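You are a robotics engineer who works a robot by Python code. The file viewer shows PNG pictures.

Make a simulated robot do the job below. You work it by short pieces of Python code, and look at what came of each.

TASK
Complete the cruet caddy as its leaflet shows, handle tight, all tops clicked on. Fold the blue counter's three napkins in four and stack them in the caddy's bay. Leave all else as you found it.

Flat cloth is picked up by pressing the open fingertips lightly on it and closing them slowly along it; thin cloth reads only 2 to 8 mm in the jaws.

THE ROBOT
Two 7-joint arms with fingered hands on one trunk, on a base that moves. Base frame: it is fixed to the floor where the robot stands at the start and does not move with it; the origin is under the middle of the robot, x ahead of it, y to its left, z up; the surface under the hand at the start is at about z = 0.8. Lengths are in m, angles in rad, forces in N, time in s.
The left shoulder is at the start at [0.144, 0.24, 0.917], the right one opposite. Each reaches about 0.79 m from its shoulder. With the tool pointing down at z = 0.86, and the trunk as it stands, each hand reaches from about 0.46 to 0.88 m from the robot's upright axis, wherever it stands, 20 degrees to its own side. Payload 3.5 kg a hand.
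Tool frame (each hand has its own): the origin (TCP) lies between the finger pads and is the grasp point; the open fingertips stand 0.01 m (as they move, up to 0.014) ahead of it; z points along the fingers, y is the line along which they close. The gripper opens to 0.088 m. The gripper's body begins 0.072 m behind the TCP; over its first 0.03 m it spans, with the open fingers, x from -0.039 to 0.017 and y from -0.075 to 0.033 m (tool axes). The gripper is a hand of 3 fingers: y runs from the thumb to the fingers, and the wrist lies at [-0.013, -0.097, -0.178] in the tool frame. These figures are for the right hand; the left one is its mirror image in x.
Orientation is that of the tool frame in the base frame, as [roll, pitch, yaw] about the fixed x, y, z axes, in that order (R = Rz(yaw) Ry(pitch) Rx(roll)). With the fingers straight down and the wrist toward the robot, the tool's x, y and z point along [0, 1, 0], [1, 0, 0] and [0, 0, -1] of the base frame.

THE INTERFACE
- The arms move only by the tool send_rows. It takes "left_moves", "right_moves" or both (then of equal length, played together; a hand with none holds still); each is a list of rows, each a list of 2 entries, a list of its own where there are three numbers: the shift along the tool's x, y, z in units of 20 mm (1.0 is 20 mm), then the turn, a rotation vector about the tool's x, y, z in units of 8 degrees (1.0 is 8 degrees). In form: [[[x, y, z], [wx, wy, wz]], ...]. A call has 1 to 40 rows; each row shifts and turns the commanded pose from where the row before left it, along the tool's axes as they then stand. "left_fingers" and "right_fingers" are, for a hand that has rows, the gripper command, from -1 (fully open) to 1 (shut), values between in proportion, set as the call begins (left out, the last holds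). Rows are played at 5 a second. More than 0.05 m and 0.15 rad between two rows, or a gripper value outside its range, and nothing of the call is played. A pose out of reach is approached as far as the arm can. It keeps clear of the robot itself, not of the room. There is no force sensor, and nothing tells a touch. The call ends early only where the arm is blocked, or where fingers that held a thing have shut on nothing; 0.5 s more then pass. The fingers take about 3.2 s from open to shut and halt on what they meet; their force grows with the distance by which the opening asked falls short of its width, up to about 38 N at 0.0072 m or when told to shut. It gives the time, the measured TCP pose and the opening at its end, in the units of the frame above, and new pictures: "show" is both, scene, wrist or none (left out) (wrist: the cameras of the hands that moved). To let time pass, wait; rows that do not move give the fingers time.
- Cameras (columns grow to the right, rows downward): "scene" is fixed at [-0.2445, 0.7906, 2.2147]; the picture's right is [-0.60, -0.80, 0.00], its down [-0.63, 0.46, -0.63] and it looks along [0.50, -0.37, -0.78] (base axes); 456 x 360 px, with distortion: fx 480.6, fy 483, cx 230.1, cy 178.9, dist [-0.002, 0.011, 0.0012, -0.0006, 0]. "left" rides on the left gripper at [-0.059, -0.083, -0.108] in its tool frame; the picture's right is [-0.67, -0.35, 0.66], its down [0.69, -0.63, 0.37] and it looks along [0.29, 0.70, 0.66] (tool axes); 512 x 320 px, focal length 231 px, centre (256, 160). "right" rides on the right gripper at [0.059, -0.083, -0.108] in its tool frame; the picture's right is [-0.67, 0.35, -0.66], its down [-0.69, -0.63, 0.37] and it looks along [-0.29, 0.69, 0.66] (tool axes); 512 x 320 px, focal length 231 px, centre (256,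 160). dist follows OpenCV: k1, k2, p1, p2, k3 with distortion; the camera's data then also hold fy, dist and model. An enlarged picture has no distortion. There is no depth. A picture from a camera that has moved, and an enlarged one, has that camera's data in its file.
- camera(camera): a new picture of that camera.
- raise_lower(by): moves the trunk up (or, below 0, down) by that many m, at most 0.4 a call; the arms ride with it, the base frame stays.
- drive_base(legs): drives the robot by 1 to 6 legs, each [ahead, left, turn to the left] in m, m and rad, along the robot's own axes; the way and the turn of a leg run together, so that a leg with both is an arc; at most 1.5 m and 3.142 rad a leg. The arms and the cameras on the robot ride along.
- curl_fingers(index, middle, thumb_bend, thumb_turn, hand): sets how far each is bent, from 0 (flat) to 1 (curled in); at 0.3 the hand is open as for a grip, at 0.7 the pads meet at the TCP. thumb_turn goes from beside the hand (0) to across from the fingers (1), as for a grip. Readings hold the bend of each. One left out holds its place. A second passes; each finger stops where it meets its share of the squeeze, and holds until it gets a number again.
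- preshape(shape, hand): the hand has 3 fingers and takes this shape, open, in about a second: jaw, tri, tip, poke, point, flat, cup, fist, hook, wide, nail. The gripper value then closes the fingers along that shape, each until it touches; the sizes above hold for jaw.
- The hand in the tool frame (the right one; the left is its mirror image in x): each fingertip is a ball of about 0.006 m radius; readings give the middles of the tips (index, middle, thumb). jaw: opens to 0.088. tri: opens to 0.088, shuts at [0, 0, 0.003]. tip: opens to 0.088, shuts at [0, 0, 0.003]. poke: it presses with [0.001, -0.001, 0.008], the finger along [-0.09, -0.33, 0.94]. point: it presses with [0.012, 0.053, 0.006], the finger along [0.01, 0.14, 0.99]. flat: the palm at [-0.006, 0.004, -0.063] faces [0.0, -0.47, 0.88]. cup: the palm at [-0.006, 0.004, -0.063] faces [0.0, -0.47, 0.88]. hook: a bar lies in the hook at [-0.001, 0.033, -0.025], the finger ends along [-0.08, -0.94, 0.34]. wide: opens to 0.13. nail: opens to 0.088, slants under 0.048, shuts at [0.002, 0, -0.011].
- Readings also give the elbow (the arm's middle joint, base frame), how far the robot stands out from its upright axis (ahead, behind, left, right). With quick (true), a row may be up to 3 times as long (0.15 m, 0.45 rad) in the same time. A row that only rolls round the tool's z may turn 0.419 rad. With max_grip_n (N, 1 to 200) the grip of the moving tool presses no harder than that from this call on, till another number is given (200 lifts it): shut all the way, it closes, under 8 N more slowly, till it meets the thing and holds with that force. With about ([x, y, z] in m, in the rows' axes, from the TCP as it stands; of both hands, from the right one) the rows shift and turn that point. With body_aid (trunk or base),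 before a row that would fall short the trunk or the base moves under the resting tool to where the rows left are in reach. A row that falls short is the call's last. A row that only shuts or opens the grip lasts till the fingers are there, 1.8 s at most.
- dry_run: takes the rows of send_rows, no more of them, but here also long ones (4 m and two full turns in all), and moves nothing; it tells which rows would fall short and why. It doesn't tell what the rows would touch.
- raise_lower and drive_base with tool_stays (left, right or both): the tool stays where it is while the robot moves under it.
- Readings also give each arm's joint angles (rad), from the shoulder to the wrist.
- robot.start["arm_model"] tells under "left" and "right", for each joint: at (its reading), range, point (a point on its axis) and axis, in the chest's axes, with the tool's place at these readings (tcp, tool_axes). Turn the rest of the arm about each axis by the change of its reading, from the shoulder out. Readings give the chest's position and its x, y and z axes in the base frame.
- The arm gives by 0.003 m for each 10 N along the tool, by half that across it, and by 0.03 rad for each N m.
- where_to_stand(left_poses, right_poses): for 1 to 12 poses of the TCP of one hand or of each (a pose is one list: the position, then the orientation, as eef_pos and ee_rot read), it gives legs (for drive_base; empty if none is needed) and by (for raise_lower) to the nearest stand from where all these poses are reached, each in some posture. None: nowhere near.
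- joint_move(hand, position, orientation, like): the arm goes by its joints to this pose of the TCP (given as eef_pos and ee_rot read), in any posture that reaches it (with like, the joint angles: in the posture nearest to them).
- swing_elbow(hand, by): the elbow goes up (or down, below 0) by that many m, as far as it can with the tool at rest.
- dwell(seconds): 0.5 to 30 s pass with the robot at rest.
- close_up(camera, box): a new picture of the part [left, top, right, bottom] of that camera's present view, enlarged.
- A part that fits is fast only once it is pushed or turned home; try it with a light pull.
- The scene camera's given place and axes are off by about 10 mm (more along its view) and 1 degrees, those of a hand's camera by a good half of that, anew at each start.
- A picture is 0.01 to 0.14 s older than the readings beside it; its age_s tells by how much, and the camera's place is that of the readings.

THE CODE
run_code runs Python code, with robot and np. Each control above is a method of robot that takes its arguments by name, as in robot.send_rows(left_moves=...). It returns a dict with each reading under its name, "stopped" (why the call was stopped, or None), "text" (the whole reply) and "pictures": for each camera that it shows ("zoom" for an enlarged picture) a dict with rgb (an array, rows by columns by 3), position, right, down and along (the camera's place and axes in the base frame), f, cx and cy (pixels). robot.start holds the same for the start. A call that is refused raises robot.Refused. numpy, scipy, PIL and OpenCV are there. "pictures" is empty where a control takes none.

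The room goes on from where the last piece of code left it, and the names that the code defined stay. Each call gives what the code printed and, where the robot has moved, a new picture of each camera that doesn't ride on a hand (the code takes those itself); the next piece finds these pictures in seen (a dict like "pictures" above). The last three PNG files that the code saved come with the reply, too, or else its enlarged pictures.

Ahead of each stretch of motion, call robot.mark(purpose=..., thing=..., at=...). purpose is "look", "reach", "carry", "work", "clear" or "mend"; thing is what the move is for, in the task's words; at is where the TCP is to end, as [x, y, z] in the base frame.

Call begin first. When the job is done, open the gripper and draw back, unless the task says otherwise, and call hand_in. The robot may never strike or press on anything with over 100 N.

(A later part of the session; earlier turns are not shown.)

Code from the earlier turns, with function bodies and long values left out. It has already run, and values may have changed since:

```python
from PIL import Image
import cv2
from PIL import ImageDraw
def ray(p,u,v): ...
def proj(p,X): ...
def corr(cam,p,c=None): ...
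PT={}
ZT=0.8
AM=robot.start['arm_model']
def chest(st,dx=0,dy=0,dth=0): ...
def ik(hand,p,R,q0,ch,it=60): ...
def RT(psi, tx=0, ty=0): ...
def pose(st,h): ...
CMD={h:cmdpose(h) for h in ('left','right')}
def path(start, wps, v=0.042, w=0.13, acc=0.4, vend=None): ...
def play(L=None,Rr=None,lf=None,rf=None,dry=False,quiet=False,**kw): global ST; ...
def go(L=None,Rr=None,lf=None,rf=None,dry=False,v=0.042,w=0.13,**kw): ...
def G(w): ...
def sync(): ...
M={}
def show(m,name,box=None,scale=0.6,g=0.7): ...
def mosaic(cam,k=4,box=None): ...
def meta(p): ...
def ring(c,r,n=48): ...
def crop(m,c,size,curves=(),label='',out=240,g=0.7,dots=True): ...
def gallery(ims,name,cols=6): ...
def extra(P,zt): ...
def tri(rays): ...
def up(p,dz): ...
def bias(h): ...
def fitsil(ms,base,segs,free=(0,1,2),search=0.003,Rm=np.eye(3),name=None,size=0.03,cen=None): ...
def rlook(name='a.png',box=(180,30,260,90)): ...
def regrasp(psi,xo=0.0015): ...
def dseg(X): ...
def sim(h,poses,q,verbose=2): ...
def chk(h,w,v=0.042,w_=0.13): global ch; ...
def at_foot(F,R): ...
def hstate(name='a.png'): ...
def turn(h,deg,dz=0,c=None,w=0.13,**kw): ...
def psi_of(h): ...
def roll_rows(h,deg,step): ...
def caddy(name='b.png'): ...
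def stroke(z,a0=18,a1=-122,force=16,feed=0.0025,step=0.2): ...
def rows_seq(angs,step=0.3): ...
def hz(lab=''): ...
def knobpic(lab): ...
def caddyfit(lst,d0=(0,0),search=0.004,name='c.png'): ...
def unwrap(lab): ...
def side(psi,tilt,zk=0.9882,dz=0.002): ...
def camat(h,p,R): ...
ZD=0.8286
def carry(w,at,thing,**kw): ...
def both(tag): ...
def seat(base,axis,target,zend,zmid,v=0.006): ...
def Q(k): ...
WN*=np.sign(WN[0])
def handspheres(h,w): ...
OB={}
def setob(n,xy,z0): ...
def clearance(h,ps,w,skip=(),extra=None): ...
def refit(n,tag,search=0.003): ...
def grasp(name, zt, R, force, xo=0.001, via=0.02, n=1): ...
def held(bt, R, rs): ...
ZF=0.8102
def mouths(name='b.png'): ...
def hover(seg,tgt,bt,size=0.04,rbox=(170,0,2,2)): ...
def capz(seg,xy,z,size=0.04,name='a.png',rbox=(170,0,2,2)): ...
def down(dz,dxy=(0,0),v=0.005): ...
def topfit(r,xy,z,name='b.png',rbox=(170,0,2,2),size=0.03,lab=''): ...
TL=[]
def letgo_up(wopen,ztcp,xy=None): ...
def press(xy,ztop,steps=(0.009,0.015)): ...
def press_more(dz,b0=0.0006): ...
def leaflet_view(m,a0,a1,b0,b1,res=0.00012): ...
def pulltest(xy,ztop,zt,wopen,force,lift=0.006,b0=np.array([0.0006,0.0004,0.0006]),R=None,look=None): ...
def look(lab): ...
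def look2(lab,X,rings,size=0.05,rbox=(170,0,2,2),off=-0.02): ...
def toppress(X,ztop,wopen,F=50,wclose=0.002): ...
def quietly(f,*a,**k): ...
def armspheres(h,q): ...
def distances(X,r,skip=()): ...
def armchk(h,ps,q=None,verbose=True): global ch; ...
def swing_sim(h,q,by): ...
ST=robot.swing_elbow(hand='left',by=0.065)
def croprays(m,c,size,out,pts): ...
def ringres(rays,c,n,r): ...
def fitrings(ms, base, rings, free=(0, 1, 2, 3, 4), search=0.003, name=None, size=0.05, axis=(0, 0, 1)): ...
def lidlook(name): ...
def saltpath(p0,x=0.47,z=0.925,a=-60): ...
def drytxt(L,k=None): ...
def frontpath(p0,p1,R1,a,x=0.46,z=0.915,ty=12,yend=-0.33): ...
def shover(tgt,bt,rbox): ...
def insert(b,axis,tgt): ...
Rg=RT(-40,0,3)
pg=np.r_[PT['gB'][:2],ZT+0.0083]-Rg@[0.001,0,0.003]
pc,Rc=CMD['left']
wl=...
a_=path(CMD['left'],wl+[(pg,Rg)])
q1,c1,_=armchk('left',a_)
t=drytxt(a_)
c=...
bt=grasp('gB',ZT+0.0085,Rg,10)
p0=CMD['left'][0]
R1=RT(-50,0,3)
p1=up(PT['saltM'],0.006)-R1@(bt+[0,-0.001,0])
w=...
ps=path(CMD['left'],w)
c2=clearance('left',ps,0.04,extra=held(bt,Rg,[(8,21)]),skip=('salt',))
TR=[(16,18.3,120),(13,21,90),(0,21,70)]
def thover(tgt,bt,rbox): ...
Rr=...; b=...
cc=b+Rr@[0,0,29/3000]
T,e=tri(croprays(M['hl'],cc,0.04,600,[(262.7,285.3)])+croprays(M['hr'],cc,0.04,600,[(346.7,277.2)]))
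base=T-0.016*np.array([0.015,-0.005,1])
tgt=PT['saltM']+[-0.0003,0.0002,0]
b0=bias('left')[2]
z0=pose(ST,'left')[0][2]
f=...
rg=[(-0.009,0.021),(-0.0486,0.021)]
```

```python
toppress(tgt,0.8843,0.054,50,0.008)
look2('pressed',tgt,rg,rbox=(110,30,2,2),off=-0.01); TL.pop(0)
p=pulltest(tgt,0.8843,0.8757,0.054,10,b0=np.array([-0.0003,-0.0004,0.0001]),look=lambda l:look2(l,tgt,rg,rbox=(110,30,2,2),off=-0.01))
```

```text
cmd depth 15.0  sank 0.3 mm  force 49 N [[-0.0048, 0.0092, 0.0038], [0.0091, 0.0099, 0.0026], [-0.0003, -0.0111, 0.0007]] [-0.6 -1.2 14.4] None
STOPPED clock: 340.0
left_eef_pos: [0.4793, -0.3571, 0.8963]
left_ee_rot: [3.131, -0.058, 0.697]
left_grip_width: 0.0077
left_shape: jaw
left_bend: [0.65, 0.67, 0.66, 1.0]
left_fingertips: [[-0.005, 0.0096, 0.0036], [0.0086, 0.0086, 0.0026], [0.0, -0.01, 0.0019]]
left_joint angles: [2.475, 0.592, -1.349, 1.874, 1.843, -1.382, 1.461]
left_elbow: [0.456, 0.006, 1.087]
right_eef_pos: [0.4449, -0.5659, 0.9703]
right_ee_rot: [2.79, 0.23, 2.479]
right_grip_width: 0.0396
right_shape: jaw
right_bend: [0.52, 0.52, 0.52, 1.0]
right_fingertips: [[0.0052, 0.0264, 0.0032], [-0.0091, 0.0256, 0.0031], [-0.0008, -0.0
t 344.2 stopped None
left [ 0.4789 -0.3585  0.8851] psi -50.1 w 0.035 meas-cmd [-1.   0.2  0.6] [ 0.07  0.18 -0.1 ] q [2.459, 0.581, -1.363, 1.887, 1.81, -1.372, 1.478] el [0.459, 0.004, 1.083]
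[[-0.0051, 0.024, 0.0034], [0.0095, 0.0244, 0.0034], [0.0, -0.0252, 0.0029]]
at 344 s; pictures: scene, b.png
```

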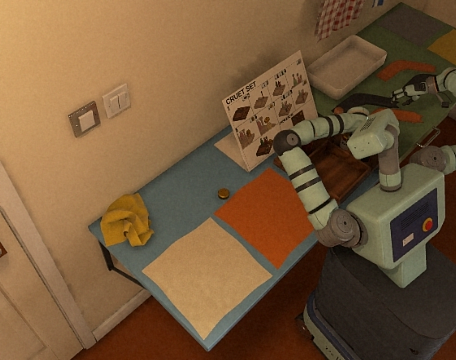

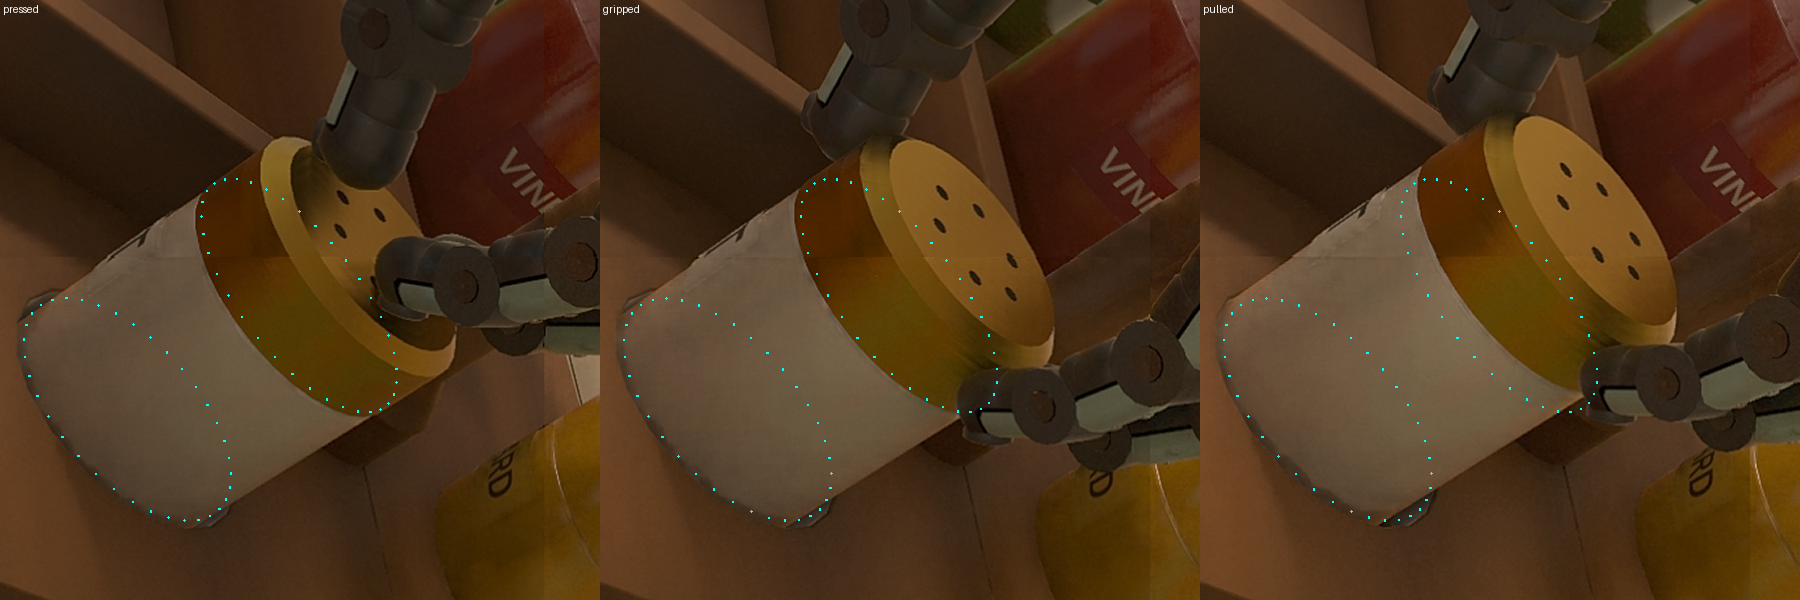

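```python
go(L=[(up(p,0.0),CMD['left'][1],0,0.004)],quiet=True)
OB['salt']=[(*PT['saltM'][:2],ZF,0.884,0.021)]
robot.mark(purpose='clear',thing='brass top on the salt',at=[0.458,-0.32,0.912])
play([CMD['left']],lf=G(0.058),quiet=True); sync(); pc,Rc=CMD['left']
Rg=RT(-55,0,0); pg=np.r_[PT['gA'][:2],ZT+0.0083]-Rg@[0.001,0,0.003]
wl=[(up(pc,0.028),None,0.012),((0.455,-0.32,0.912),RT(-72,0,3),0.025),((0.455,-0.12,0.908),RT(-75,0,3),0.08),((0.54,0.11,0.895),RT(-58),0.06),(up(pg,0.06),Rg,0.02),(up(pg,0.04),Rg,0,0.02)]
a_=path(CMD['left'],wl+[(pg,Rg)]); ch=chest(ST); q1,c1,_=armchk('left',a_); c2=clearance('left',a_,0.058); t=drytxt(a_); print(t)
robot.mark(purpose='reach',thing='second brass shaker top',at=[float(a) for a in pg])
if t=='ok' and c1>0.015 and c2>0.003:
    go(L=wl); c=refit('gA','L26')
    mr=mosaic('right',6,(40,0,2,2)); bb,Rr,x=fitrings([mr],np.r_[PT['hP'][:2],ZF],[(67,16,178)],(0,1),0.002,name='b.png'); PT['pepperM']=up(bb,0.067); print(PT['pepperM'])
```

```text
arm: ik err 0.000 end elbow [0.254 0.305 1.01 ] q [ 1.55  1.88 -1.13  1.77  2.6  -1.16 -0.49] {}
clearance mm {'salt': (7, 0, 0), 'gA': (7, 20, 10), 'handle': (19, 0, 14), 'green': (31, 9, 6)}
ok
t 351.2 stopped None
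left [0.5805 0.1579 0.8535] psi -55.1 w 0.0583 meas-cmd [ 0.3 -0.9  0.6] [ 0.11 -0.2  -0.11] q [1.564, 1.89, -1.004, 1.754, 2.639, -1.299, -0.375] el [0.251, 0.307, 1.014]
gA shift [-0.6  0.1  0. ] r 18.2
[ 0.3922 -0.3744  0.8772]
at 351 s; pictures: scene, a.png, b.png
```

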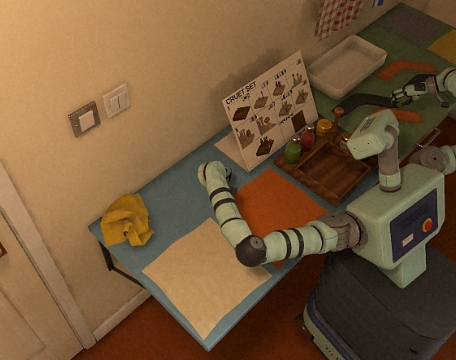

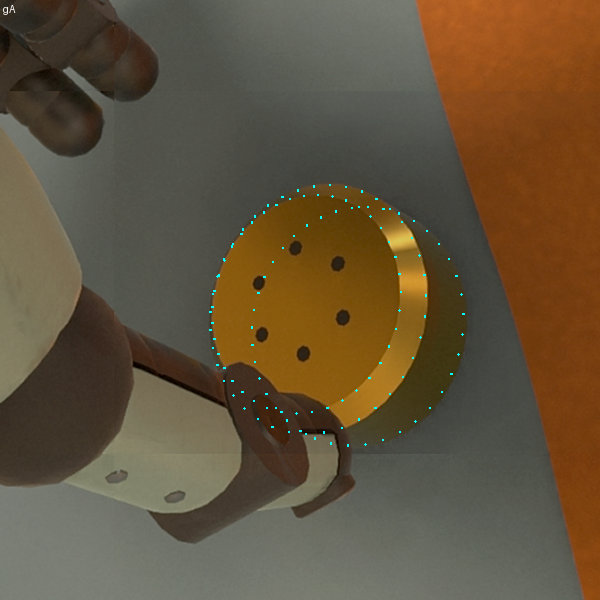

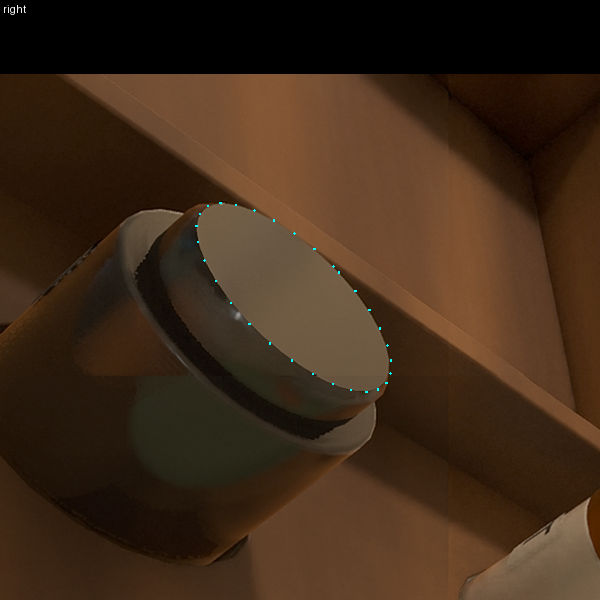

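```python
PT['gA'][:2]=c[:2]
bt=grasp('gA',ZT+0.0085,Rg,10); OB.pop('gA')
p0=CMD['left'][0]; R1=RT(-98); p1=up(PT['pepperM'],0.006)-R1@(bt+[0,-0.0015,0])
w=[(up(p0,0.06)+[-0.01,-0.01,0],None,0.04),((0.50,0.03,0.90),RT(-68),0.06),((0.44,-0.16,0.905),RT(-92),0.08),((0.402,-0.345,0.908),R1,0.02),(up(p1,0.01),R1,0.008),(p1,R1,0,0.01)]
ps=path(CMD['left'],w); ch=chest(ST); armchk('left',ps); c2=clearance('left',ps,0.04,extra=held(bt,Rg,[(8,21)]),skip=('pepper',))
if c2>0.008 and carry(w,up(p1,-0.016),'brass top for the pepper',v=0.04):
    b,Rr=thover(PT['pepperM'],bt,(50,0,2,2))
```

```text
left 4 rows; ik err 0.000 lowest elbow [0.254 0.307 1.008] end [0.254 0.307 1.008] q [ 1.49  1.88 -1.06  1.77  2.6  -1.16 -0.49]
thing in tool before closing [0.8 0.2 2.7]
t 354.0 stopped None
left [0.5796 0.159  0.813 ] psi -55.2 w 0.0363 meas-cmd [ 0.3 -0.7  0.6] [ 0.02 -0.19 -0.22] q [1.482, 1.894, -1.045, 1.792, 2.601, -1.159, -0.483] el [0.25, 0.308, 1.01]
[[-0.0052, 0.022, 0.0036], [0.0093, 0.0226, 0.0031], [-0.0002, -0.0273, 0.0026]]
arm: ik err 0.000 end elbow [ 0.481 -0.006  1.024] q [ 2.25  0.5  -1.11  1.86  2.11 -1.27  0.56] {}
clearance mm {}
left 18 rows; ik err 0.000 lowest elbow [0.394 0.234 1.002] end [ 0.481 -0.006  1.024] q [ 2.25  0.5  -1.11  1.86  2.11 -1.27  0.56]
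19 rows; ['every row is in reach']
t 359.0 stopped None
left [ 0.3913 -0.3759  0.8946] psi -98.1 w 0.0352 meas-cmd [ 0.2 -0.2 -0. ] [-0.2   0.03 -0.08] q [2.295, 0.525, -1.15, 1.868, 2.126, -1.21, 0.543] el [0.477, -0.002, 1.038]
[[-0.0052, 0.022, 0.0036], [0.0094, 0.0222, 0.0037], [-0.0004, -0.0273, 0.003]]
rings [-0.39  0.8  -0.15  1.67  1.3 ] base-target [-0.3  0.1  5.8] [0.0333 0.0259 0.9991]
at 359 s; pictures: scene, a.png, c.png
```

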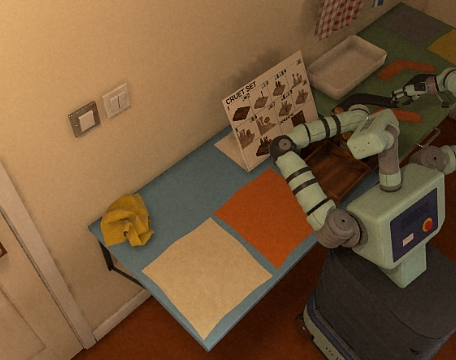

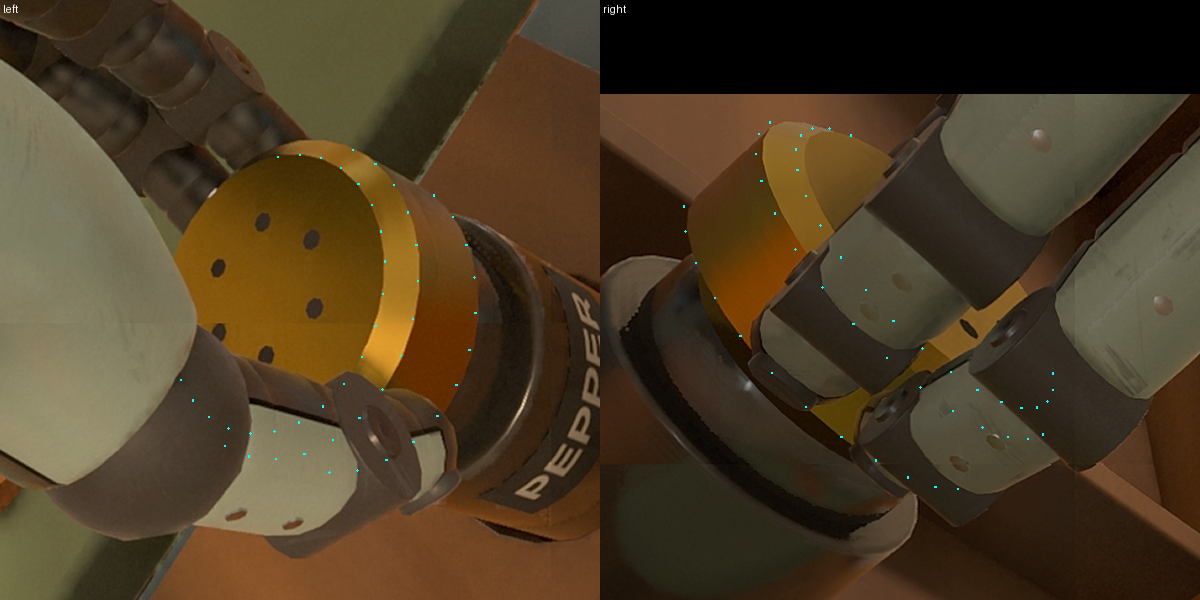

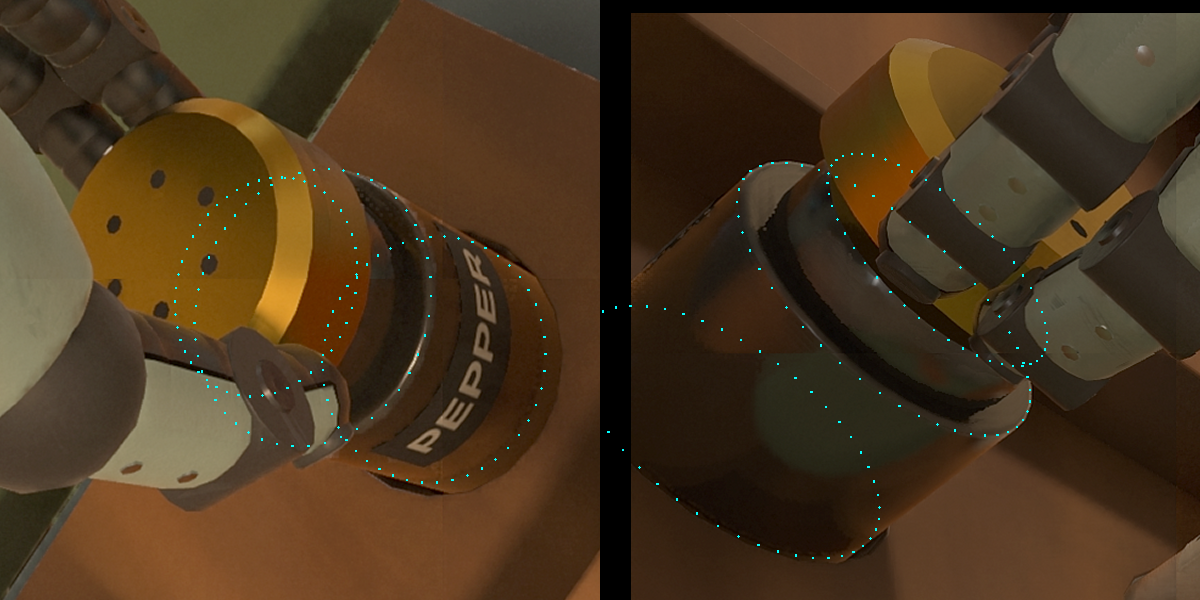

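```python
cc=b+Rr@[0,0,29/3000]
o,d=croprays(M['hl'],cc,0.04,600,[(264.7,287.5)])[0]; T=o+d*(0.9002-o[2])/d[2]
tgt=PT['pepperM']+[-0.0002,0.0002,0]; axt=np.array([0.012,0.008,1]); axt/=np.linalg.norm(axt); base=T-0.016*axt; print((base-tgt)*1000)
robot.mark(purpose='work',thing='brass top on the pepper',at=[float(a) for a in up(p1,-0.016)])
b0=bias('left')[2]; z0=pose(ST,'left')[0][2]
seat(base,axt,tgt,tgt[2]-0.005,tgt[2]+0.003,0.005)
f=bias('left')[2]
if f-b0<0.0015: f=down(0.0065)
dep=(tgt[2]-(base[2]+pose(ST,'left')[0][2]-z0))*1000; print('depth',dep)
TL.clear()
look2('set',tgt,rg,rbox=(50,0,2,2),off=-0.01)
if dep>7:
    toppress(tgt,0.8843,0.054,50,0.002)
    look2('pressed',tgt,rg,rbox=(50,0,2,2),off=-0.01); TL.pop(0)
    p=pulltest(tgt,0.8843,0.8757,0.054,10,b0=np.array([0.0002,-0.0002,0.0]),look=lambda l:look2(l,tgt,rg,rbox=(50,0,2,2),off=-0.01))
```

```text
[0.1724 0.5211 7.0017]
t 360.1 stopped None
left [ 0.3907 -0.3765  0.8827] psi -98.1 w 0.0352 meas-cmd [-0.1 -0.2  0.1] [-0.06 -0.01 -0.08] q [2.288, 0.515, -1.171, 1.883, 2.087, -1.201, 0.557] el [0.478, -0.004, 1.034]
[[-0.0052, 0.022, 0.0036], [0.0094, 0.0222, 0.0037], [-0.0004, -0.0273, 0.003]]
z 0.8783 meas-cmd [-0.2  0.2  2.2] [[-0.0052, 0.022, 0.0036], [0.0094, 0.0222, 0.0037], [0.0008, -0.0259, 0.0023]] None
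depth 9.29833625953902
cmd depth 15.0  sank -0.1 mm  force 50 N [[-0.0046, 0.0071, 0.0037], [0.009, 0.0073, 0.0027], [0.0013, -0.0078, 0.0022]] [-1.1  0.3 15.2] None
t 372.6 stopped None
left [ 0.3915 -0.3733  0.8851] psi -98.1 w 0.0339 meas-cmd [0.8 0.6 0.4] [-0.06 -0.01 -0.08] q [2.286, 0.527, -1.164, 1.89, 2.096, -1.208, 0.555] el [0.478, -0.001, 1.034]
[[-0.005, 0.0223, 0.0032], [0.0099, 0.0227, 0.003], [-0.0001, -0.025, 0.0034]]
at 373 s; pictures: scene, b.png
```

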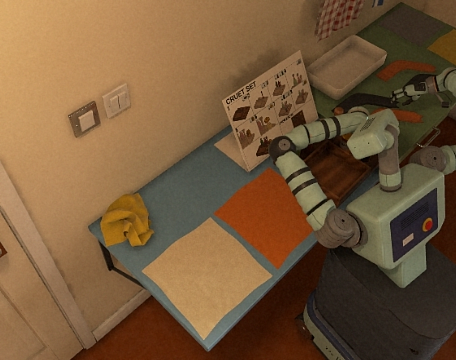

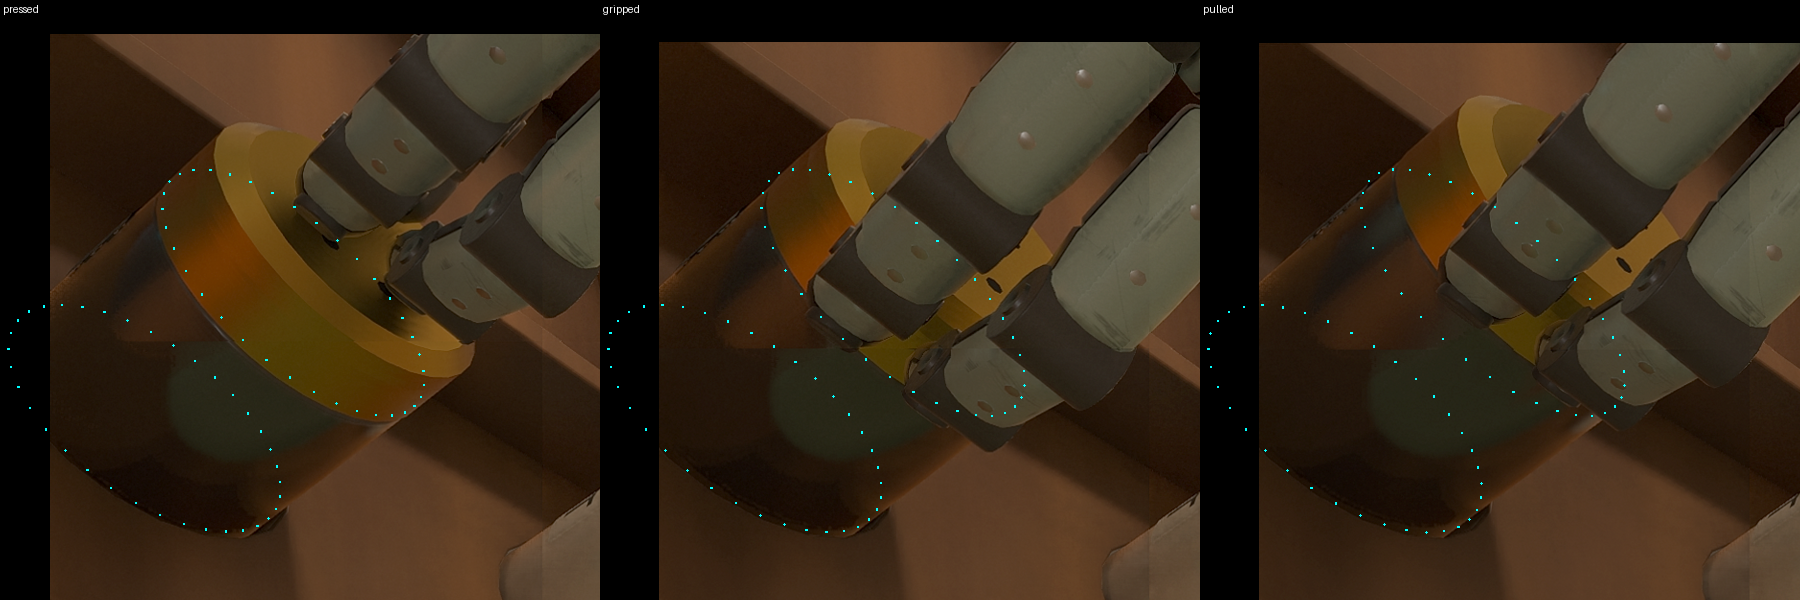

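```python
go(L=[(up(p,0.0),CMD['left'][1],0,0.004)],quiet=True)
OB['pepper']=[(*PT['pepperM'][:2],ZF,0.884,0.021)]
robot.mark(purpose='clear',thing='brass top on the pepper',at=[0.40,-0.35,0.912])
play([CMD['left']],lf=G(0.056),quiet=True); sync(); pc,Rc=CMD['left']
w=[(up(pc,0.028),None,0.012),((0.41,-0.33,0.912),None)]
if go(L=w,dry=True): go(L=w)
UU=WN.copy(); VV=np.array([-WN[1],WN[0],0]); TH=np.degrees(np.arctan2(WN[1],WN[0]))
def W_(u,v,z): return u*UU+v*VV+np.array([0,0,z])
def uv_(X): X=np.asarray(X); return np.stack([X@UU,X@VV,X[...,2]],-1)
def tabview(ms,u0,u1,v0,v1,z,res=0.001,name=None,grid=0.05,g=0.7,marks=()):
    us=np.arange(u1,u0,-res)-res/2; vs=np.arange(v1,v0,-res)-res/2; A,B=np.meshgrid(us,vs,indexing='ij'); X=A[...,None]*UU+B[...,None]*VV+[0,0,z]
    out=np.zeros(A.shape+(3,),np.uint8)
    for m in ms:
        q=corr(m['cam'],meta(m)); uv=(proj(q,X)-0.5).astype(np.float32); h,w=m['rgb'].shape[:2]
        ok=(uv[...,0]>=0)&(uv[...,0]<w-1)&(uv[...,1]>=0)&(uv[...,1]<h-1)&((X-q['position'])@q['along']>0)
        im=cv2.remap(m['rgb'],uv[...,0],uv[...,1],cv2.INTER_CUBIC); out[ok]=im[ok]
    I=Image.fromarray((255*(out/255.)**g).astype(np.uint8)); D=ImageDraw.Draw(I,'RGBA')
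    if grid:
        for a in np.arange(np.ceil(u0/grid)*grid,u1,grid): r=(u1-a)/res; D.line([(0,r),(I.width,r)],fill=(255,255,255,55)); D.text((0,r),'%.2f'%a,fill=(255,255,255,255))
        for a in np.arange(np.ceil(v0/grid)*grid,v1,grid): c=(v1-a)/res; D.line([(c,0),(c,I.height)],fill=(255,255,255,55)); D.text((c,0),'%.2f'%a,fill=(255,255,255,255))
    for u,v in marks: r,c=(u1-u)/res,(v1-v)/res; D.ellipse([c-3,r-3,c+3,r+3],outline=(0,255,255,255))
    if name: I.save(name)
    return I
tabview([M['S1']],0.2,0.86,-0.52,0.53,ZT+0.001,0.0008,'a.png')
# bay rim: near right corner seen by the left hand (L9) and the scene (S9)
print(tri([ray(Q('L9'),922/0.6,153/0.6),ray(Q('S9'),773/0.9,564/0.9)]))
M['S27']=mosaic('scene',6,(228,120,2,2))
tabview([M['S9']],0.24,0.62,-0.5,-0.12,0.8515,0.0005,'b.png')
tabview([M['L9']],0.24,0.62,-0.5,-0.12,0.8515,0.0005,'c.png')
```

```text
5 rows; ['every row is in reach']
t 375.9 stopped None
left [ 0.4103 -0.3303  0.9122] psi -98.1 w 0.0572 meas-cmd [ 0.3 -0.3  0.2] [-0.18 -0.07 -0.08] q [2.269, 0.67, -1.101, 1.934, 2.229, -1.281, 0.487] el [0.476, 0.043, 1.04]
(array([ 0.3366, -0.3335,  0.8661]), [0.0033, 0.0033])
at 376 s; pictures: scene, a.png, b.png, c.png
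```

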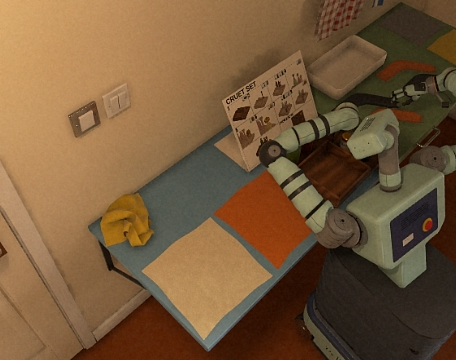

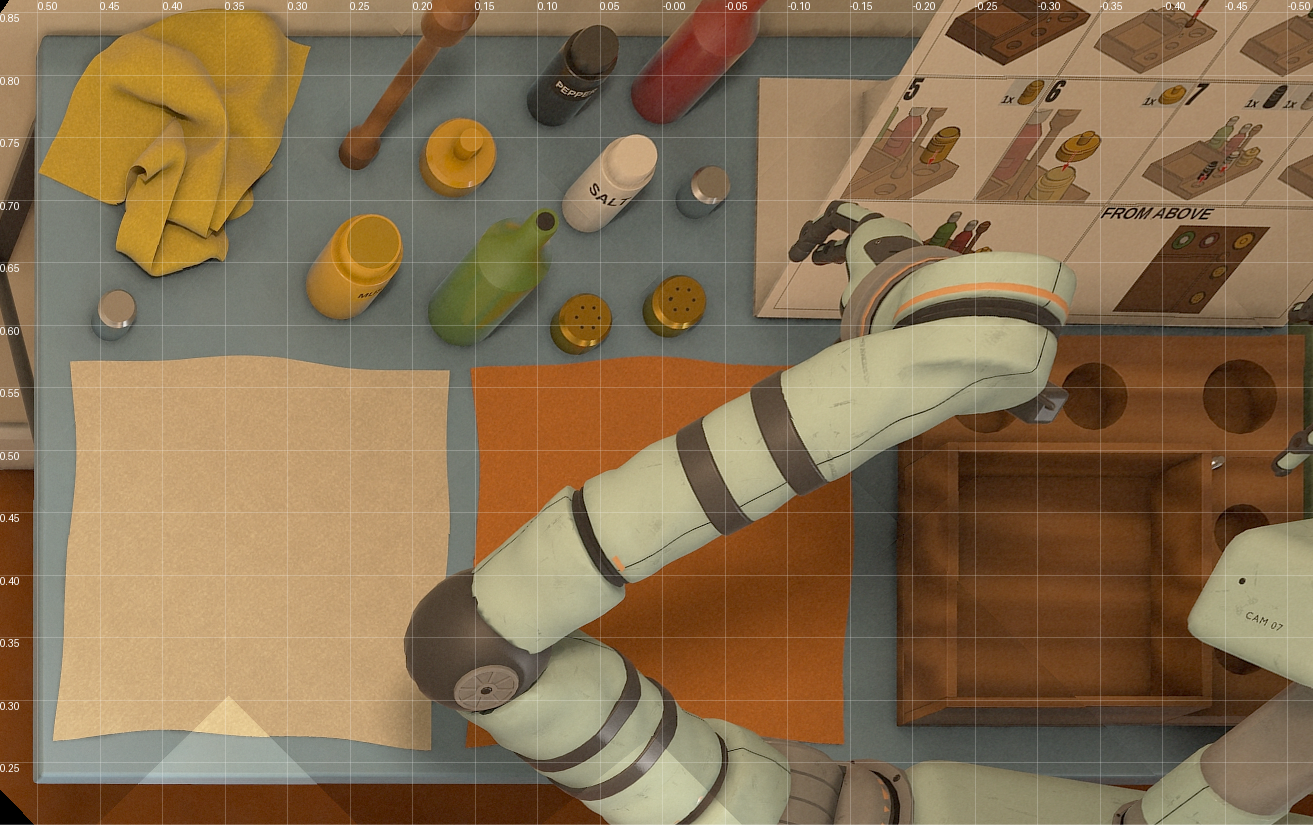

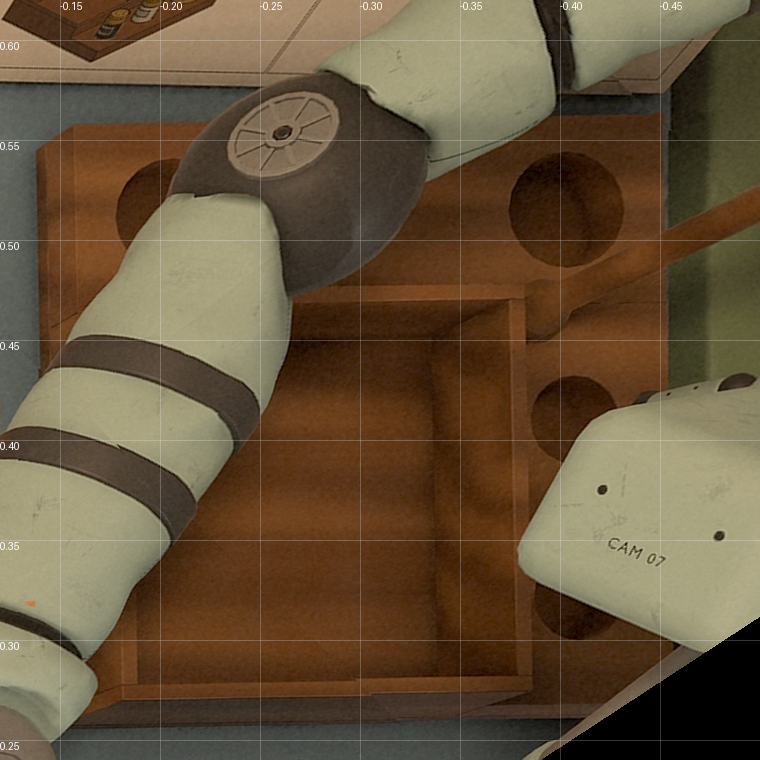

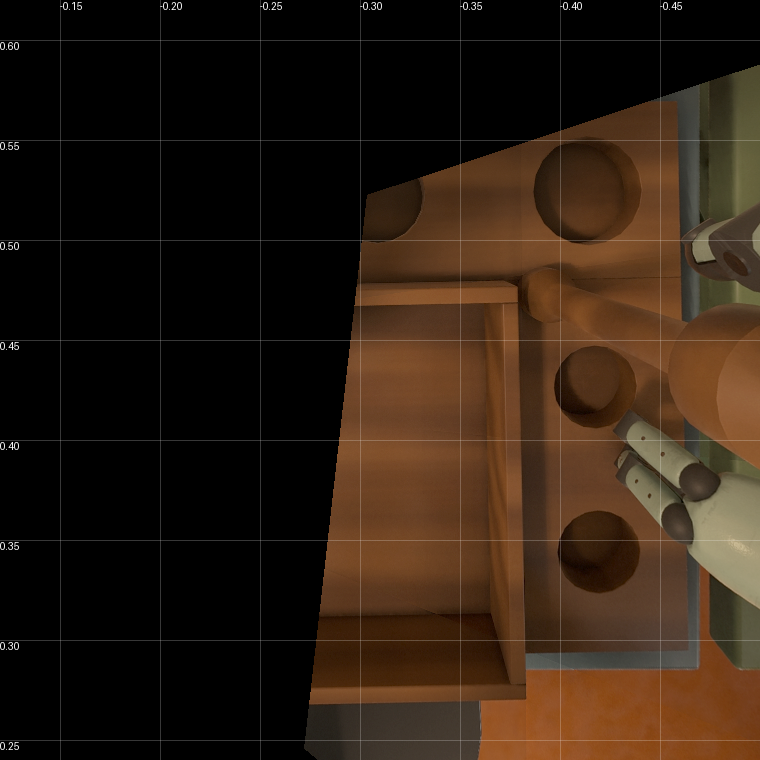

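```python
M['N0']=mosaic('scene',6,(76,60,5,5))
show(M['N0'],'a.png',scale=0.5)
tabview([M['N0']],0.2,0.86,-0.45,0.55,ZT,0.001,'b.png')
print(M['N0']['rgb'].shape)
```

```text
(1800, 2280, 3)
at 376 s; pictures: a.png, b.png
```

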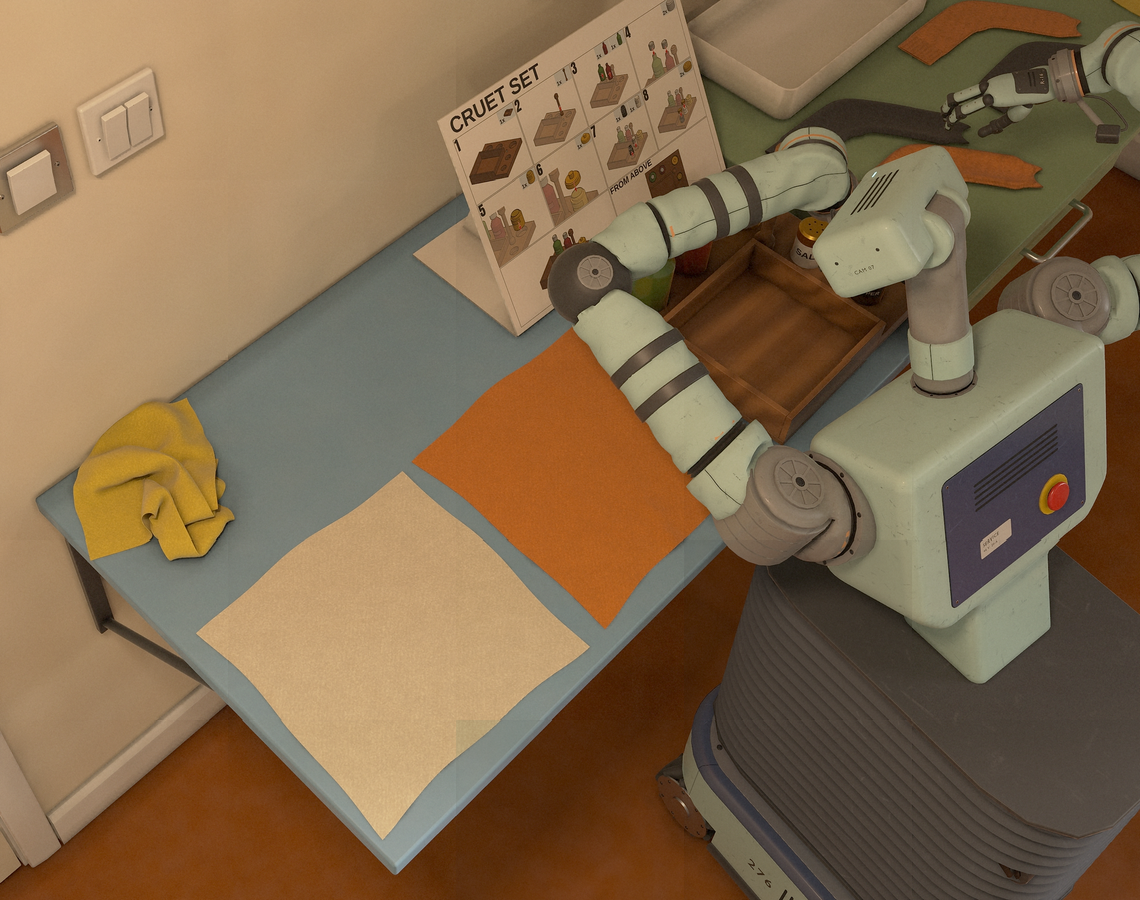

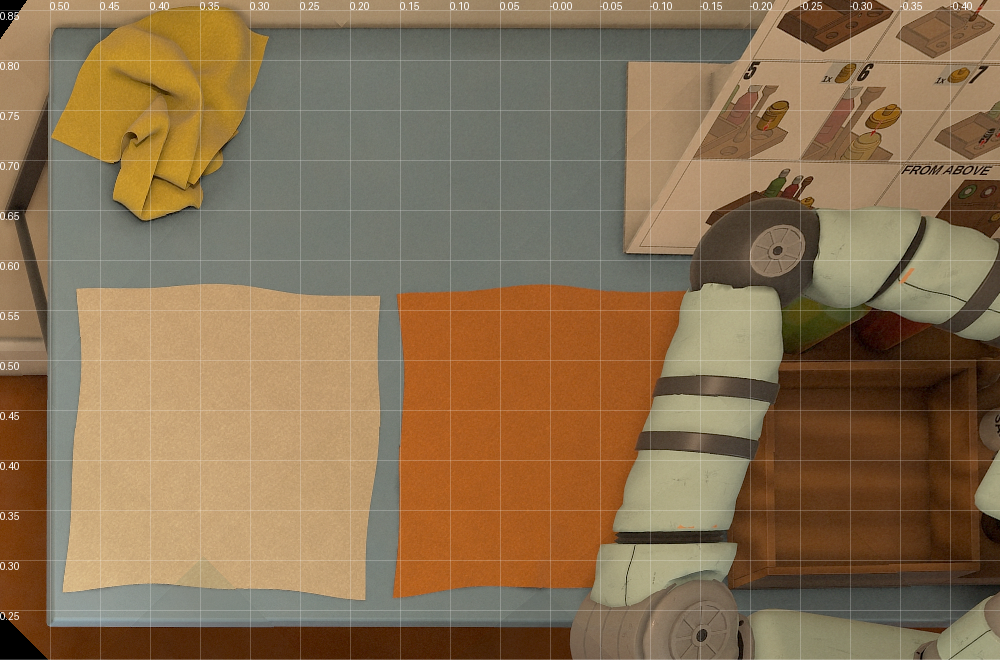

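```python
print(robot.start['left_joint angles'],robot.start['right_joint angles'],robot.start['left_eef_pos'],robot.start['left_ee_rot'])
print(np.array(AM['left']['range']).round(2).tolist()); print(np.array(AM['right']['range']).round(2).tolist())
print(ST['robot x, y, heading'],ST['trunk travel left (down, up)'],ST['stands out'],ST['chest position'],ST['chest axes'])
print(ST['left_fingertips'],ST['right_fingertips'],ST['left_shape'])
print(TH, OB.keys())
def RU(psi=0,tx=0,ty=0): return RT(psi+8.93,tx,ty)
print(RU(0,30)[:,2], RU(90,30)[:,2], RU(-90,30)[:,2], RU(0,0,20)[:,2])
def stand(u,v,hd=8.93):
    b=np.array(ST['robot x, y, heading']); X=W_(u,v,0); return chest(ST,X[0]-b[0],X[1]-b[1],np.radians(hd)-b[2])
def ridepose(h,c):
    c0=chest(ST); p,R=CMD[h]; return c[0]+c[1]@(c0[1].T@(p-c0[0])), c[1]@c0[1].T@R
def simseq(h,c,keys,q=None,start=None):
    global ch
    ch=c; cur=ridepose(h,c) if start is None else start; q=ST[h+'_joint angles'] if q is None else q
    for name,p,R in keys:
        ps=path(cur,[(p,R)]); print(h,name,end=' '); q,_,_=armchk(h,ps,q); cur=(p,R)
    return q,cur
c=stand(-0.15,-0.15)
KL=[('over',W_(0.417,0.13,0.90),RU()),('pinch',W_(0.417,0.13,0.81),RU()),('up',W_(0.55,0.13,1.0),RU()),('lay',W_(0.40,0.13,0.825),RU(0,30)),('over2',W_(0.525,0.01,0.9),RU(-90)),('pinch2',W_(0.525,0.01,0.81),RU(-90)),('up2',W_(0.5,0.01,1.03),RU(-90)),('bay',W_(0.423,-0.36,1.02),RU(-90,20)),('bay2',W_(0.423,-0.23,0.85),RU(-90,20))]
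KR=[('over',W_(0.417,-0.12,0.93),RU()),('pinch',W_(0.417,-0.12,0.81),RU()),('up',W_(0.55,-0.12,1.0),RU()),('lay',W_(0.40,-0.12,0.825),RU(0,30)),('over2',W_(0.425,0.01,0.9),RU(90)),('pinch2',W_(0.425,0.01,0.81),RU(90)),('up2',W_(0.4,0.01,1.03),RU(90)),('bay',W_(0.323,-0.36,1.02),RU(90,-20)),('bay2',W_(0.323,-0.23,0.85),RU(90,-20))]
print(uv_(ridepose('left',c)[0]),uv_(ridepose('right',c)[0]))
simseq('left',c,KL); simseq('right',c,KR)
```

```text
[0.368, 1.946, 1.183, 1.829, 2.852, -2.484, 1.649] [2.658, 0.813, -1.089, 1.826, -2.375, 2.438, -2.466] [0.4129, 0.3543, 1.0823] [3.142, 0.002, 1.573]
[[-1.15, 2.97], [-0.4, 2.57], [-2.57, 2.57], [0.03, 2.51], [-2.86, 2.86], [-2.86, 2.86], [-3.0, 3.0]]
[[-1.15, 2.97], [-0.4, 2.57], [-2.57, 2.57], [0.03, 2.51], [-2.86, 2.86], [-2.86, 2.86], [-3.0, 3.0]]
[0.0296, -0.2115, -0.003] [-0.04, 0.414] [0.52, 0.25, 0.32, 0.58] [0.132, -0.2126, 0.9352] [[0.8995, 0.0013, -0.4368], [-0.0007, 1.0, 0.0016], [0.4368, -0.0011, 0.8995]]
[[-0.0044, 0.0341, 0.0034], [0.0089, 0.0346, 0.0034], [0.0, -0.0346, 0.0033]] [[0.0052, 0.0264, 0.0032], [-0.0091, 0.0256, 0.0031], [-0.0008, -0.0273, 0.0023]] jaw
8.92922213760536 dict_keys(['handle', 'green', 'red', 'must', 'salt', 'pepper'])
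[-0.4939 -0.0776 -0.866 ] [ 0.0776 -0.4939 -0.866 ] [-0.0776  0.4939 -0.866 ] [-0.0531  0.3379 -0.9397]
[ 0.2308 -0.2674  0.912 ] [ 0.2658 -0.5019  0.9711]
left over arm: ik err 0.000 end elbow [0.065 0.359 1.035] q [ 2.18  1.71 -1.36  2.09  1.91 -1.52  1.38] {}
left pinch arm: ik err 0.000 end elbow [0.067 0.365 1.016] q [ 1.99  1.71 -1.44  2.2   1.6  -1.28  1.44] {}
left up arm: ik err 0.000 end elbow [0.175 0.293 1.063] q [ 2.32  1.28 -1.34  1.28  2.04 -1.68  1.05] {}
left lay arm: ik err 0.000 end elbow [0.125 0.341 1.026] q [ 2.13  1.51 -1.51  1.81  2.32 -1.76  1.3 ] {}
left over2 arm: ik err 0.000 end elbow [0.247 0.246 0.99 ] q [ 2.01  0.97 -1.06  0.98  2.71 -1.9  -0.4 ] {}
left pinch2 arm: ik err 0.000 end elbow [0.241 0.263 0.941] q [ 1.82  0.98 -1.04  1.1   2.57 -1.69 -0.53] {}
left up2 arm: ik err 0.000 end elbow [0.253 0.204 1.046] q [ 2.22  0.86 -0.81  0.73  2.84 -2.4  -0.01] {}
left bay arm: ik err 0.051 end elbow [ 0.221 -0.077  1.078] q [ 2.66 -0.01 -1.36  0.2   2.81 -2.03  0.02] {}
left bay2 arm: ik err 0.045 end elbow [0.284 0.096 1.038] q [ 2.33  0.51 -1.49  1.18  2.51 -1.55  0.03] {}
right over arm: ik err 0.000 end elbow [ 0.34  -0.367  1.08 ] q [ 2.42  0.74 -1.35  1.71  2.02 -1.92  2.12] {}
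right pinch arm: ik err 0.000 end elbow [ 0.364 -0.366  1.016] q [ 2.21  0.7  -1.44  1.85  1.73 -1.8   2.24] {}
right up arm: ik err 0.000 end elbow [ 0.331 -0.289  1.07 ] q [ 2.43  0.48 -1.23  0.85  1.89 -1.87  1.48] {}
right lay arm: ik err 0.000 end elbow [ 0.366 -0.35   1.007] q [ 2.18  0.64 -1.33  1.47  2.3  -1.94  1.95] {'pepper': (68, 8, 4)}
right over2 arm: ik err 0.000 end elbow [ 0.35  -0.256  0.949] q [ 2.04  0.26 -0.71  1.05  2.05 -1.78  0.17] {'pepper': (36, 8, 4)}
right pinch2 arm: ik err 0.000 end elbow [ 0.351 -0.27   0.887] q [ 1.84  0.25 -0.76  1.17  1.89 -1.65  0.1 ] {'table': (30, 4, 4), 'pepper': (37, 4, 4)}
right up2 arm: ik err 0.000 end elbow [ 0.318 -0.234  1.044] q [ 2.36  0.24 -0.67  0.79  2.27 -1.97  0.26] {'pepper': (37, 0, 4), 'table': (38, 0, 4)}
right bay arm: ik err 0.032 end elbow [ 0.332 -0.523  0.876] q [ 1.42  1.19  0.07  1.77  2.84 -2.    0.31] {'pepper': (40, 5, 4), 'table': (48, 11, 4)}
right bay2 arm: ik err 0.022 end elbow [ 0.303 -0.498  0.772] q [ 1.15  0.77 -0.1   2.13  2.27 -1.81  0.26] {'table': (-85, 7, 4), 'pepper': (-21, 7, 9), 'salt': (55, 7, 11)}
at 376 s; pictures: none, as the robot has not moved
```

```python
def seqs(vc=0.01,uc=0.475):
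    KL=[('over',W_(0.417,0.13,0.90),RU()),('pinch',W_(0.417,0.13,0.81),RU()),('up',W_(uc+0.075,vc+0.125,1.0),RU()),('lay',W_(uc-0.065,vc+0.125,0.825),RU(0,-25)),('over2',W_(uc+0.05,vc,0.9),RU(-90)),('pinch2',W_(uc+0.05,vc,0.81),RU(-90)),('up2',W_(0.5,vc-0.05,1.03),RU(-90,-10)),('bay',W_(0.423,-0.36,1.0),RU(-90,-20)),('bay2',W_(0.423,-0.23,0.85),RU(-90,-15))]
    KR=[('over',W_(0.417,-0.12,0.93),RU()),('pinch',W_(0.417,-0.12,0.81),RU()),('up',W_(uc+0.075,vc-0.125,1.0),RU()),('lay',W_(uc-0.065,vc-0.125,0.825),RU(0,-25)),('over2',W_(uc-0.05,vc,0.9),RU(90)),('pinch2',W_(uc-0.05,vc,0.81),RU(90)),('up2',W_(0.4,vc-0.05,1.03),RU(90,10)),('bay',W_(0.323,-0.36,1.0),RU(90,20)),('bay2',W_(0.323,-0.23,0.85),RU(90,15))]
    return KL,KR
for s in [(-0.15,-0.15),(-0.12,-0.12)]:
    print('stand',s); c=stand(*s); KL,KR=seqs(); simseq('left',c,KL); simseq('right',c,KR)
```

```text
stand (-0.15, -0.15)
left over arm: ik err 0.000 end elbow [0.065 0.359 1.035] q [ 2.18  1.71 -1.36  2.09  1.91 -1.52  1.38] {}
left pinch arm: ik err 0.000 end elbow [0.067 0.365 1.016] q [ 1.99  1.71 -1.44  2.2   1.6  -1.28  1.44] {}
left up arm: ik err 0.000 end elbow [0.174 0.295 1.062] q [ 2.31  1.28 -1.34  1.28  2.04 -1.68  1.03] {}
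left lay arm: ik err 0.000 end elbow [0.016 0.373 1.014] q [ 1.85  1.88 -1.45  2.48  0.85 -1.12  1.85] {}
left over2 arm: ik err 0.000 end elbow [0.241 0.246 1.013] q [ 2.12  1.   -1.31  0.98  2.84 -1.78 -0.52] {}
left pinch2 arm: ik err 0.000 end elbow [0.238 0.264 0.97 ] q [ 1.95  1.02 -1.31  1.11  2.7  -1.56 -0.65] {}
left up2 arm: ik err 0.000 end elbow [0.253 0.212 1.037] q [ 2.19  0.88 -0.9   0.84  2.83 -2.05 -0.17] {}
left bay arm: ik err 0.000 end elbow [0.29  0.061 1.018] q [ 2.25  0.36 -0.95  0.96  2.33 -1.28 -0.11] {}
left bay2 arm: ik err 0.000 end elbow [0.276 0.201 0.928] q [ 1.85  0.74 -0.99  1.54  2.2  -1.15 -0.14] {}
right over arm: ik err 0.000 end elbow [ 0.34  -0.367  1.08 ] q [ 2.42  0.74 -1.35  1.71  2.02 -1.92  2.12] {}
right pinch arm: ik err 0.000 end elbow [ 0.364 -0.366  1.016] q [ 2.21  0.7  -1.44  1.85  1.73 -1.8   2.24] {}
right up arm: ik err 0.000 end elbow [ 0.329 -0.284  1.07 ] q [ 2.43  0.46 -1.23  0.82  1.89 -1.86  1.48] {}
right lay arm: ik err 0.000 end elbow [ 0.356 -0.344  1.038] q [ 2.32  0.65 -1.62  2.08  1.45 -2.02  2.69] {}
right over2 arm: ik err 0.000 end elbow [ 0.351 -0.279  1.003] q [ 2.21  0.4  -1.13  1.06  2.33 -1.46  0.01] {}
right pinch2 arm: ik err 0.000 end elbow [ 0.362 -0.29   0.952] q [ 2.05  0.4  -1.19  1.18  2.16 -1.29 -0.04] {'pepper': (42, 4, 4)}
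right up2 arm: ik err 0.000 end elbow [ 0.312 -0.27   1.092] q [ 2.52  0.42 -1.16  0.82  2.7  -1.94  0.18] {'pepper': (47, 0, 4)}
right bay arm: ik err 0.037 end elbow [ 0.266 -0.567  1.072] q [ 2.41  1.46 -1.28  1.86  2.84 -1.98  0.16] {}
right bay2 arm: ik err 0.032 end elbow [ 0.339 -0.504  1.003] q [ 2.04  1.15 -1.15  2.04  2.4  -1.57  0.27] {}
stand (-0.12, -0.12)
left over arm: ik err 0.000 end elbow [0.091 0.391 1.042] q [ 2.26  1.7  -1.39  2.22  1.93 -1.58  1.54] {}
left pinch arm: ik err 0.000 end elbow [0.096 0.397 1.021] q [ 2.06  1.7  -1.48  2.33  1.59 -1.37  1.62] {}
left up arm: ik err 0.000 end elbow [0.186 0.335 1.07 ] q [ 2.36  1.33 -1.37  1.46  2.06 -1.7   1.19] {}
left lay arm: ik err 0.018 end elbow [0.078 0.401 0.83 ] q [ 0.74  1.25 -0.    2.49  1.19 -1.78  1.57] {'table': (48, 7, 9)}
left over2 arm: ik err 0.014 end elbow [0.282 0.274 0.932] q [ 1.79  0.85 -0.56  1.2   2.48 -2.11 -0.05] {'table': (12, 7, 4)}
left pinch2 arm: ik err 0.000 end elbow [0.269 0.281 0.871] q [ 1.57  0.81 -0.51  1.3   2.3  -1.98 -0.17] {'table': (14, 4, 4)}
left up2 arm: ik err 0.000 end elbow [0.291 0.243 1.   ] q [ 2.05  0.81 -0.55  1.07  2.63 -2.12  0.1 ] {'table': (20, 0, 4)}
left bay arm: ik err 0.000 end elbow [0.318 0.057 0.981] q [ 2.15  0.18 -0.62  1.    1.99 -1.45  0.09] {}
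left bay2 arm: ik err 0.000 end elbow [0.307 0.19  0.859] q [ 1.67  0.5  -0.67  1.61  1.93 -1.46  0.14] {'table': (3, 7, 4)}
right over arm: ik err 0.000 end elbow [ 0.363 -0.367  1.083] q [ 2.42  0.85 -1.32  1.89  2.08 -1.97  2.21] {}
right pinch arm: ik err 0.000 end elbow [ 0.389 -0.363  1.017] q [ 2.19  0.8  -1.42  2.04  1.76 -1.87  2.34] {'pepper': (70, 5, 3)}
right up arm: ik err 0.000 end elbow [ 0.367 -0.303  1.072] q [ 2.4   0.64 -1.21  1.15  1.95 -1.95  1.66] {}
right lay arm: ik err 0.000 end elbow [ 0.381 -0.331  1.042] q [ 2.32  0.72 -1.61  2.26  1.52 -2.14  2.82] {}
right over2 arm: ik err 0.000 end elbow [ 0.388 -0.289  1.001] q [ 2.17  0.55 -1.12  1.34  2.28 -1.42  0.14] {'pepper': (62, 11, 3), 'handle': (63, 12, 4)}
right pinch2 arm: ik err 0.000 end elbow [ 0.396 -0.298  0.948] q [ 2.    0.54 -1.17  1.44  2.09 -1.27  0.1 ] {'pepper': (30, 4, 4), 'salt': (50, 4, 4), 'handle': (62, 3, 4), 'green': (67, 4, 10)}
right up2 arm: ik err 0.000 end elbow [ 0.351 -0.287  1.095] q [ 2.49  0.59 -1.16  1.14  2.7  -1.87  0.29] {'pepper': (36, 0, 4), 'salt': (55, 0, 4), 'handle': (62, 0, 4)}
right bay arm: ik err 0.048 end elbow [ 0.257 -0.563  1.071] q [ 2.51  1.61 -1.39  1.99  2.84 -1.93  0.1 ] {}
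right bay2 arm: ik err 0.041 end elbow [ 0.326 -0.505  1.051] q [ 2.28  1.33 -1.45  2.19  2.45 -1.35  0.12] {}
at 376 s; pictures: none, as the robot has not moved
```

```python
print(robot.camera(camera='scene')['clock'] if False else ST['clock'])
def best(h,p,R,c,q0,n=14,seed=0):
    # best posture in the present branch: joint margin and elbow height
    rng=np.random.default_rng(seed); rg=np.array(AM[h]['range']); out=[]
    for k in range(n):
        q,e,el=ik(h,p,R,np.array(q0)+rng.normal(0,0.25,7)*(k>0),c)
        if e<1e-3: out.append((min((q-rg[:,0]).min(),(rg[:,1]-q).min()),el[2],q))
    return out
for s in [(-0.15,-0.15),(-0.18,-0.15),(-0.15,-0.22),(-0.18,-0.22),(-0.15,-0.05)]:
    c=stand(*s); line=[]
    for t in (0,10,20):
        for (v,z) in ((-0.35,0.97),(-0.24,0.85)):
            o=[a for a in best('right',W_(0.323,v,z),RU(90,t),c,[2.3,1.1,-1.2,1.8,2.5,-1.6,0.2]) if a[1]>0.96]
            line.append('%d/%.2f:%s'%(t,z,'%.2f'%max(a[0] for a in o) if o else 'x'))
    print(s,line)
```

```text
375.9
(-0.15, -0.15) ['0/0.97:x', '0/0.85:0.40', '10/0.97:x', '10/0.85:0.44', '20/0.97:x', '20/0.85:0.43']
(-0.18, -0.15) ['0/0.97:x', '0/0.85:0.46', '10/0.97:x', '10/0.85:0.47', '20/0.97:x', '20/0.85:0.43']
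(-0.15, -0.22) ['0/0.97:0.11', '0/0.85:0.47', '10/0.97:0.08', '10/0.85:0.54', '20/0.97:0.03', '20/0.85:0.50']
(-0.18, -0.22) ['0/0.97:0.13', '0/0.85:0.59', '10/0.97:0.10', '10/0.85:0.56', '20/0.97:0.05', '20/0.85:0.49']
(-0.15, -0.05) ['0/0.97:x', '0/0.85:0.25', '10/0.97:x', '10/0.85:0.31', '20/0.97:x', '20/0.85:0.32']
at 376 s; pictures: none, as the robot has not moved
```

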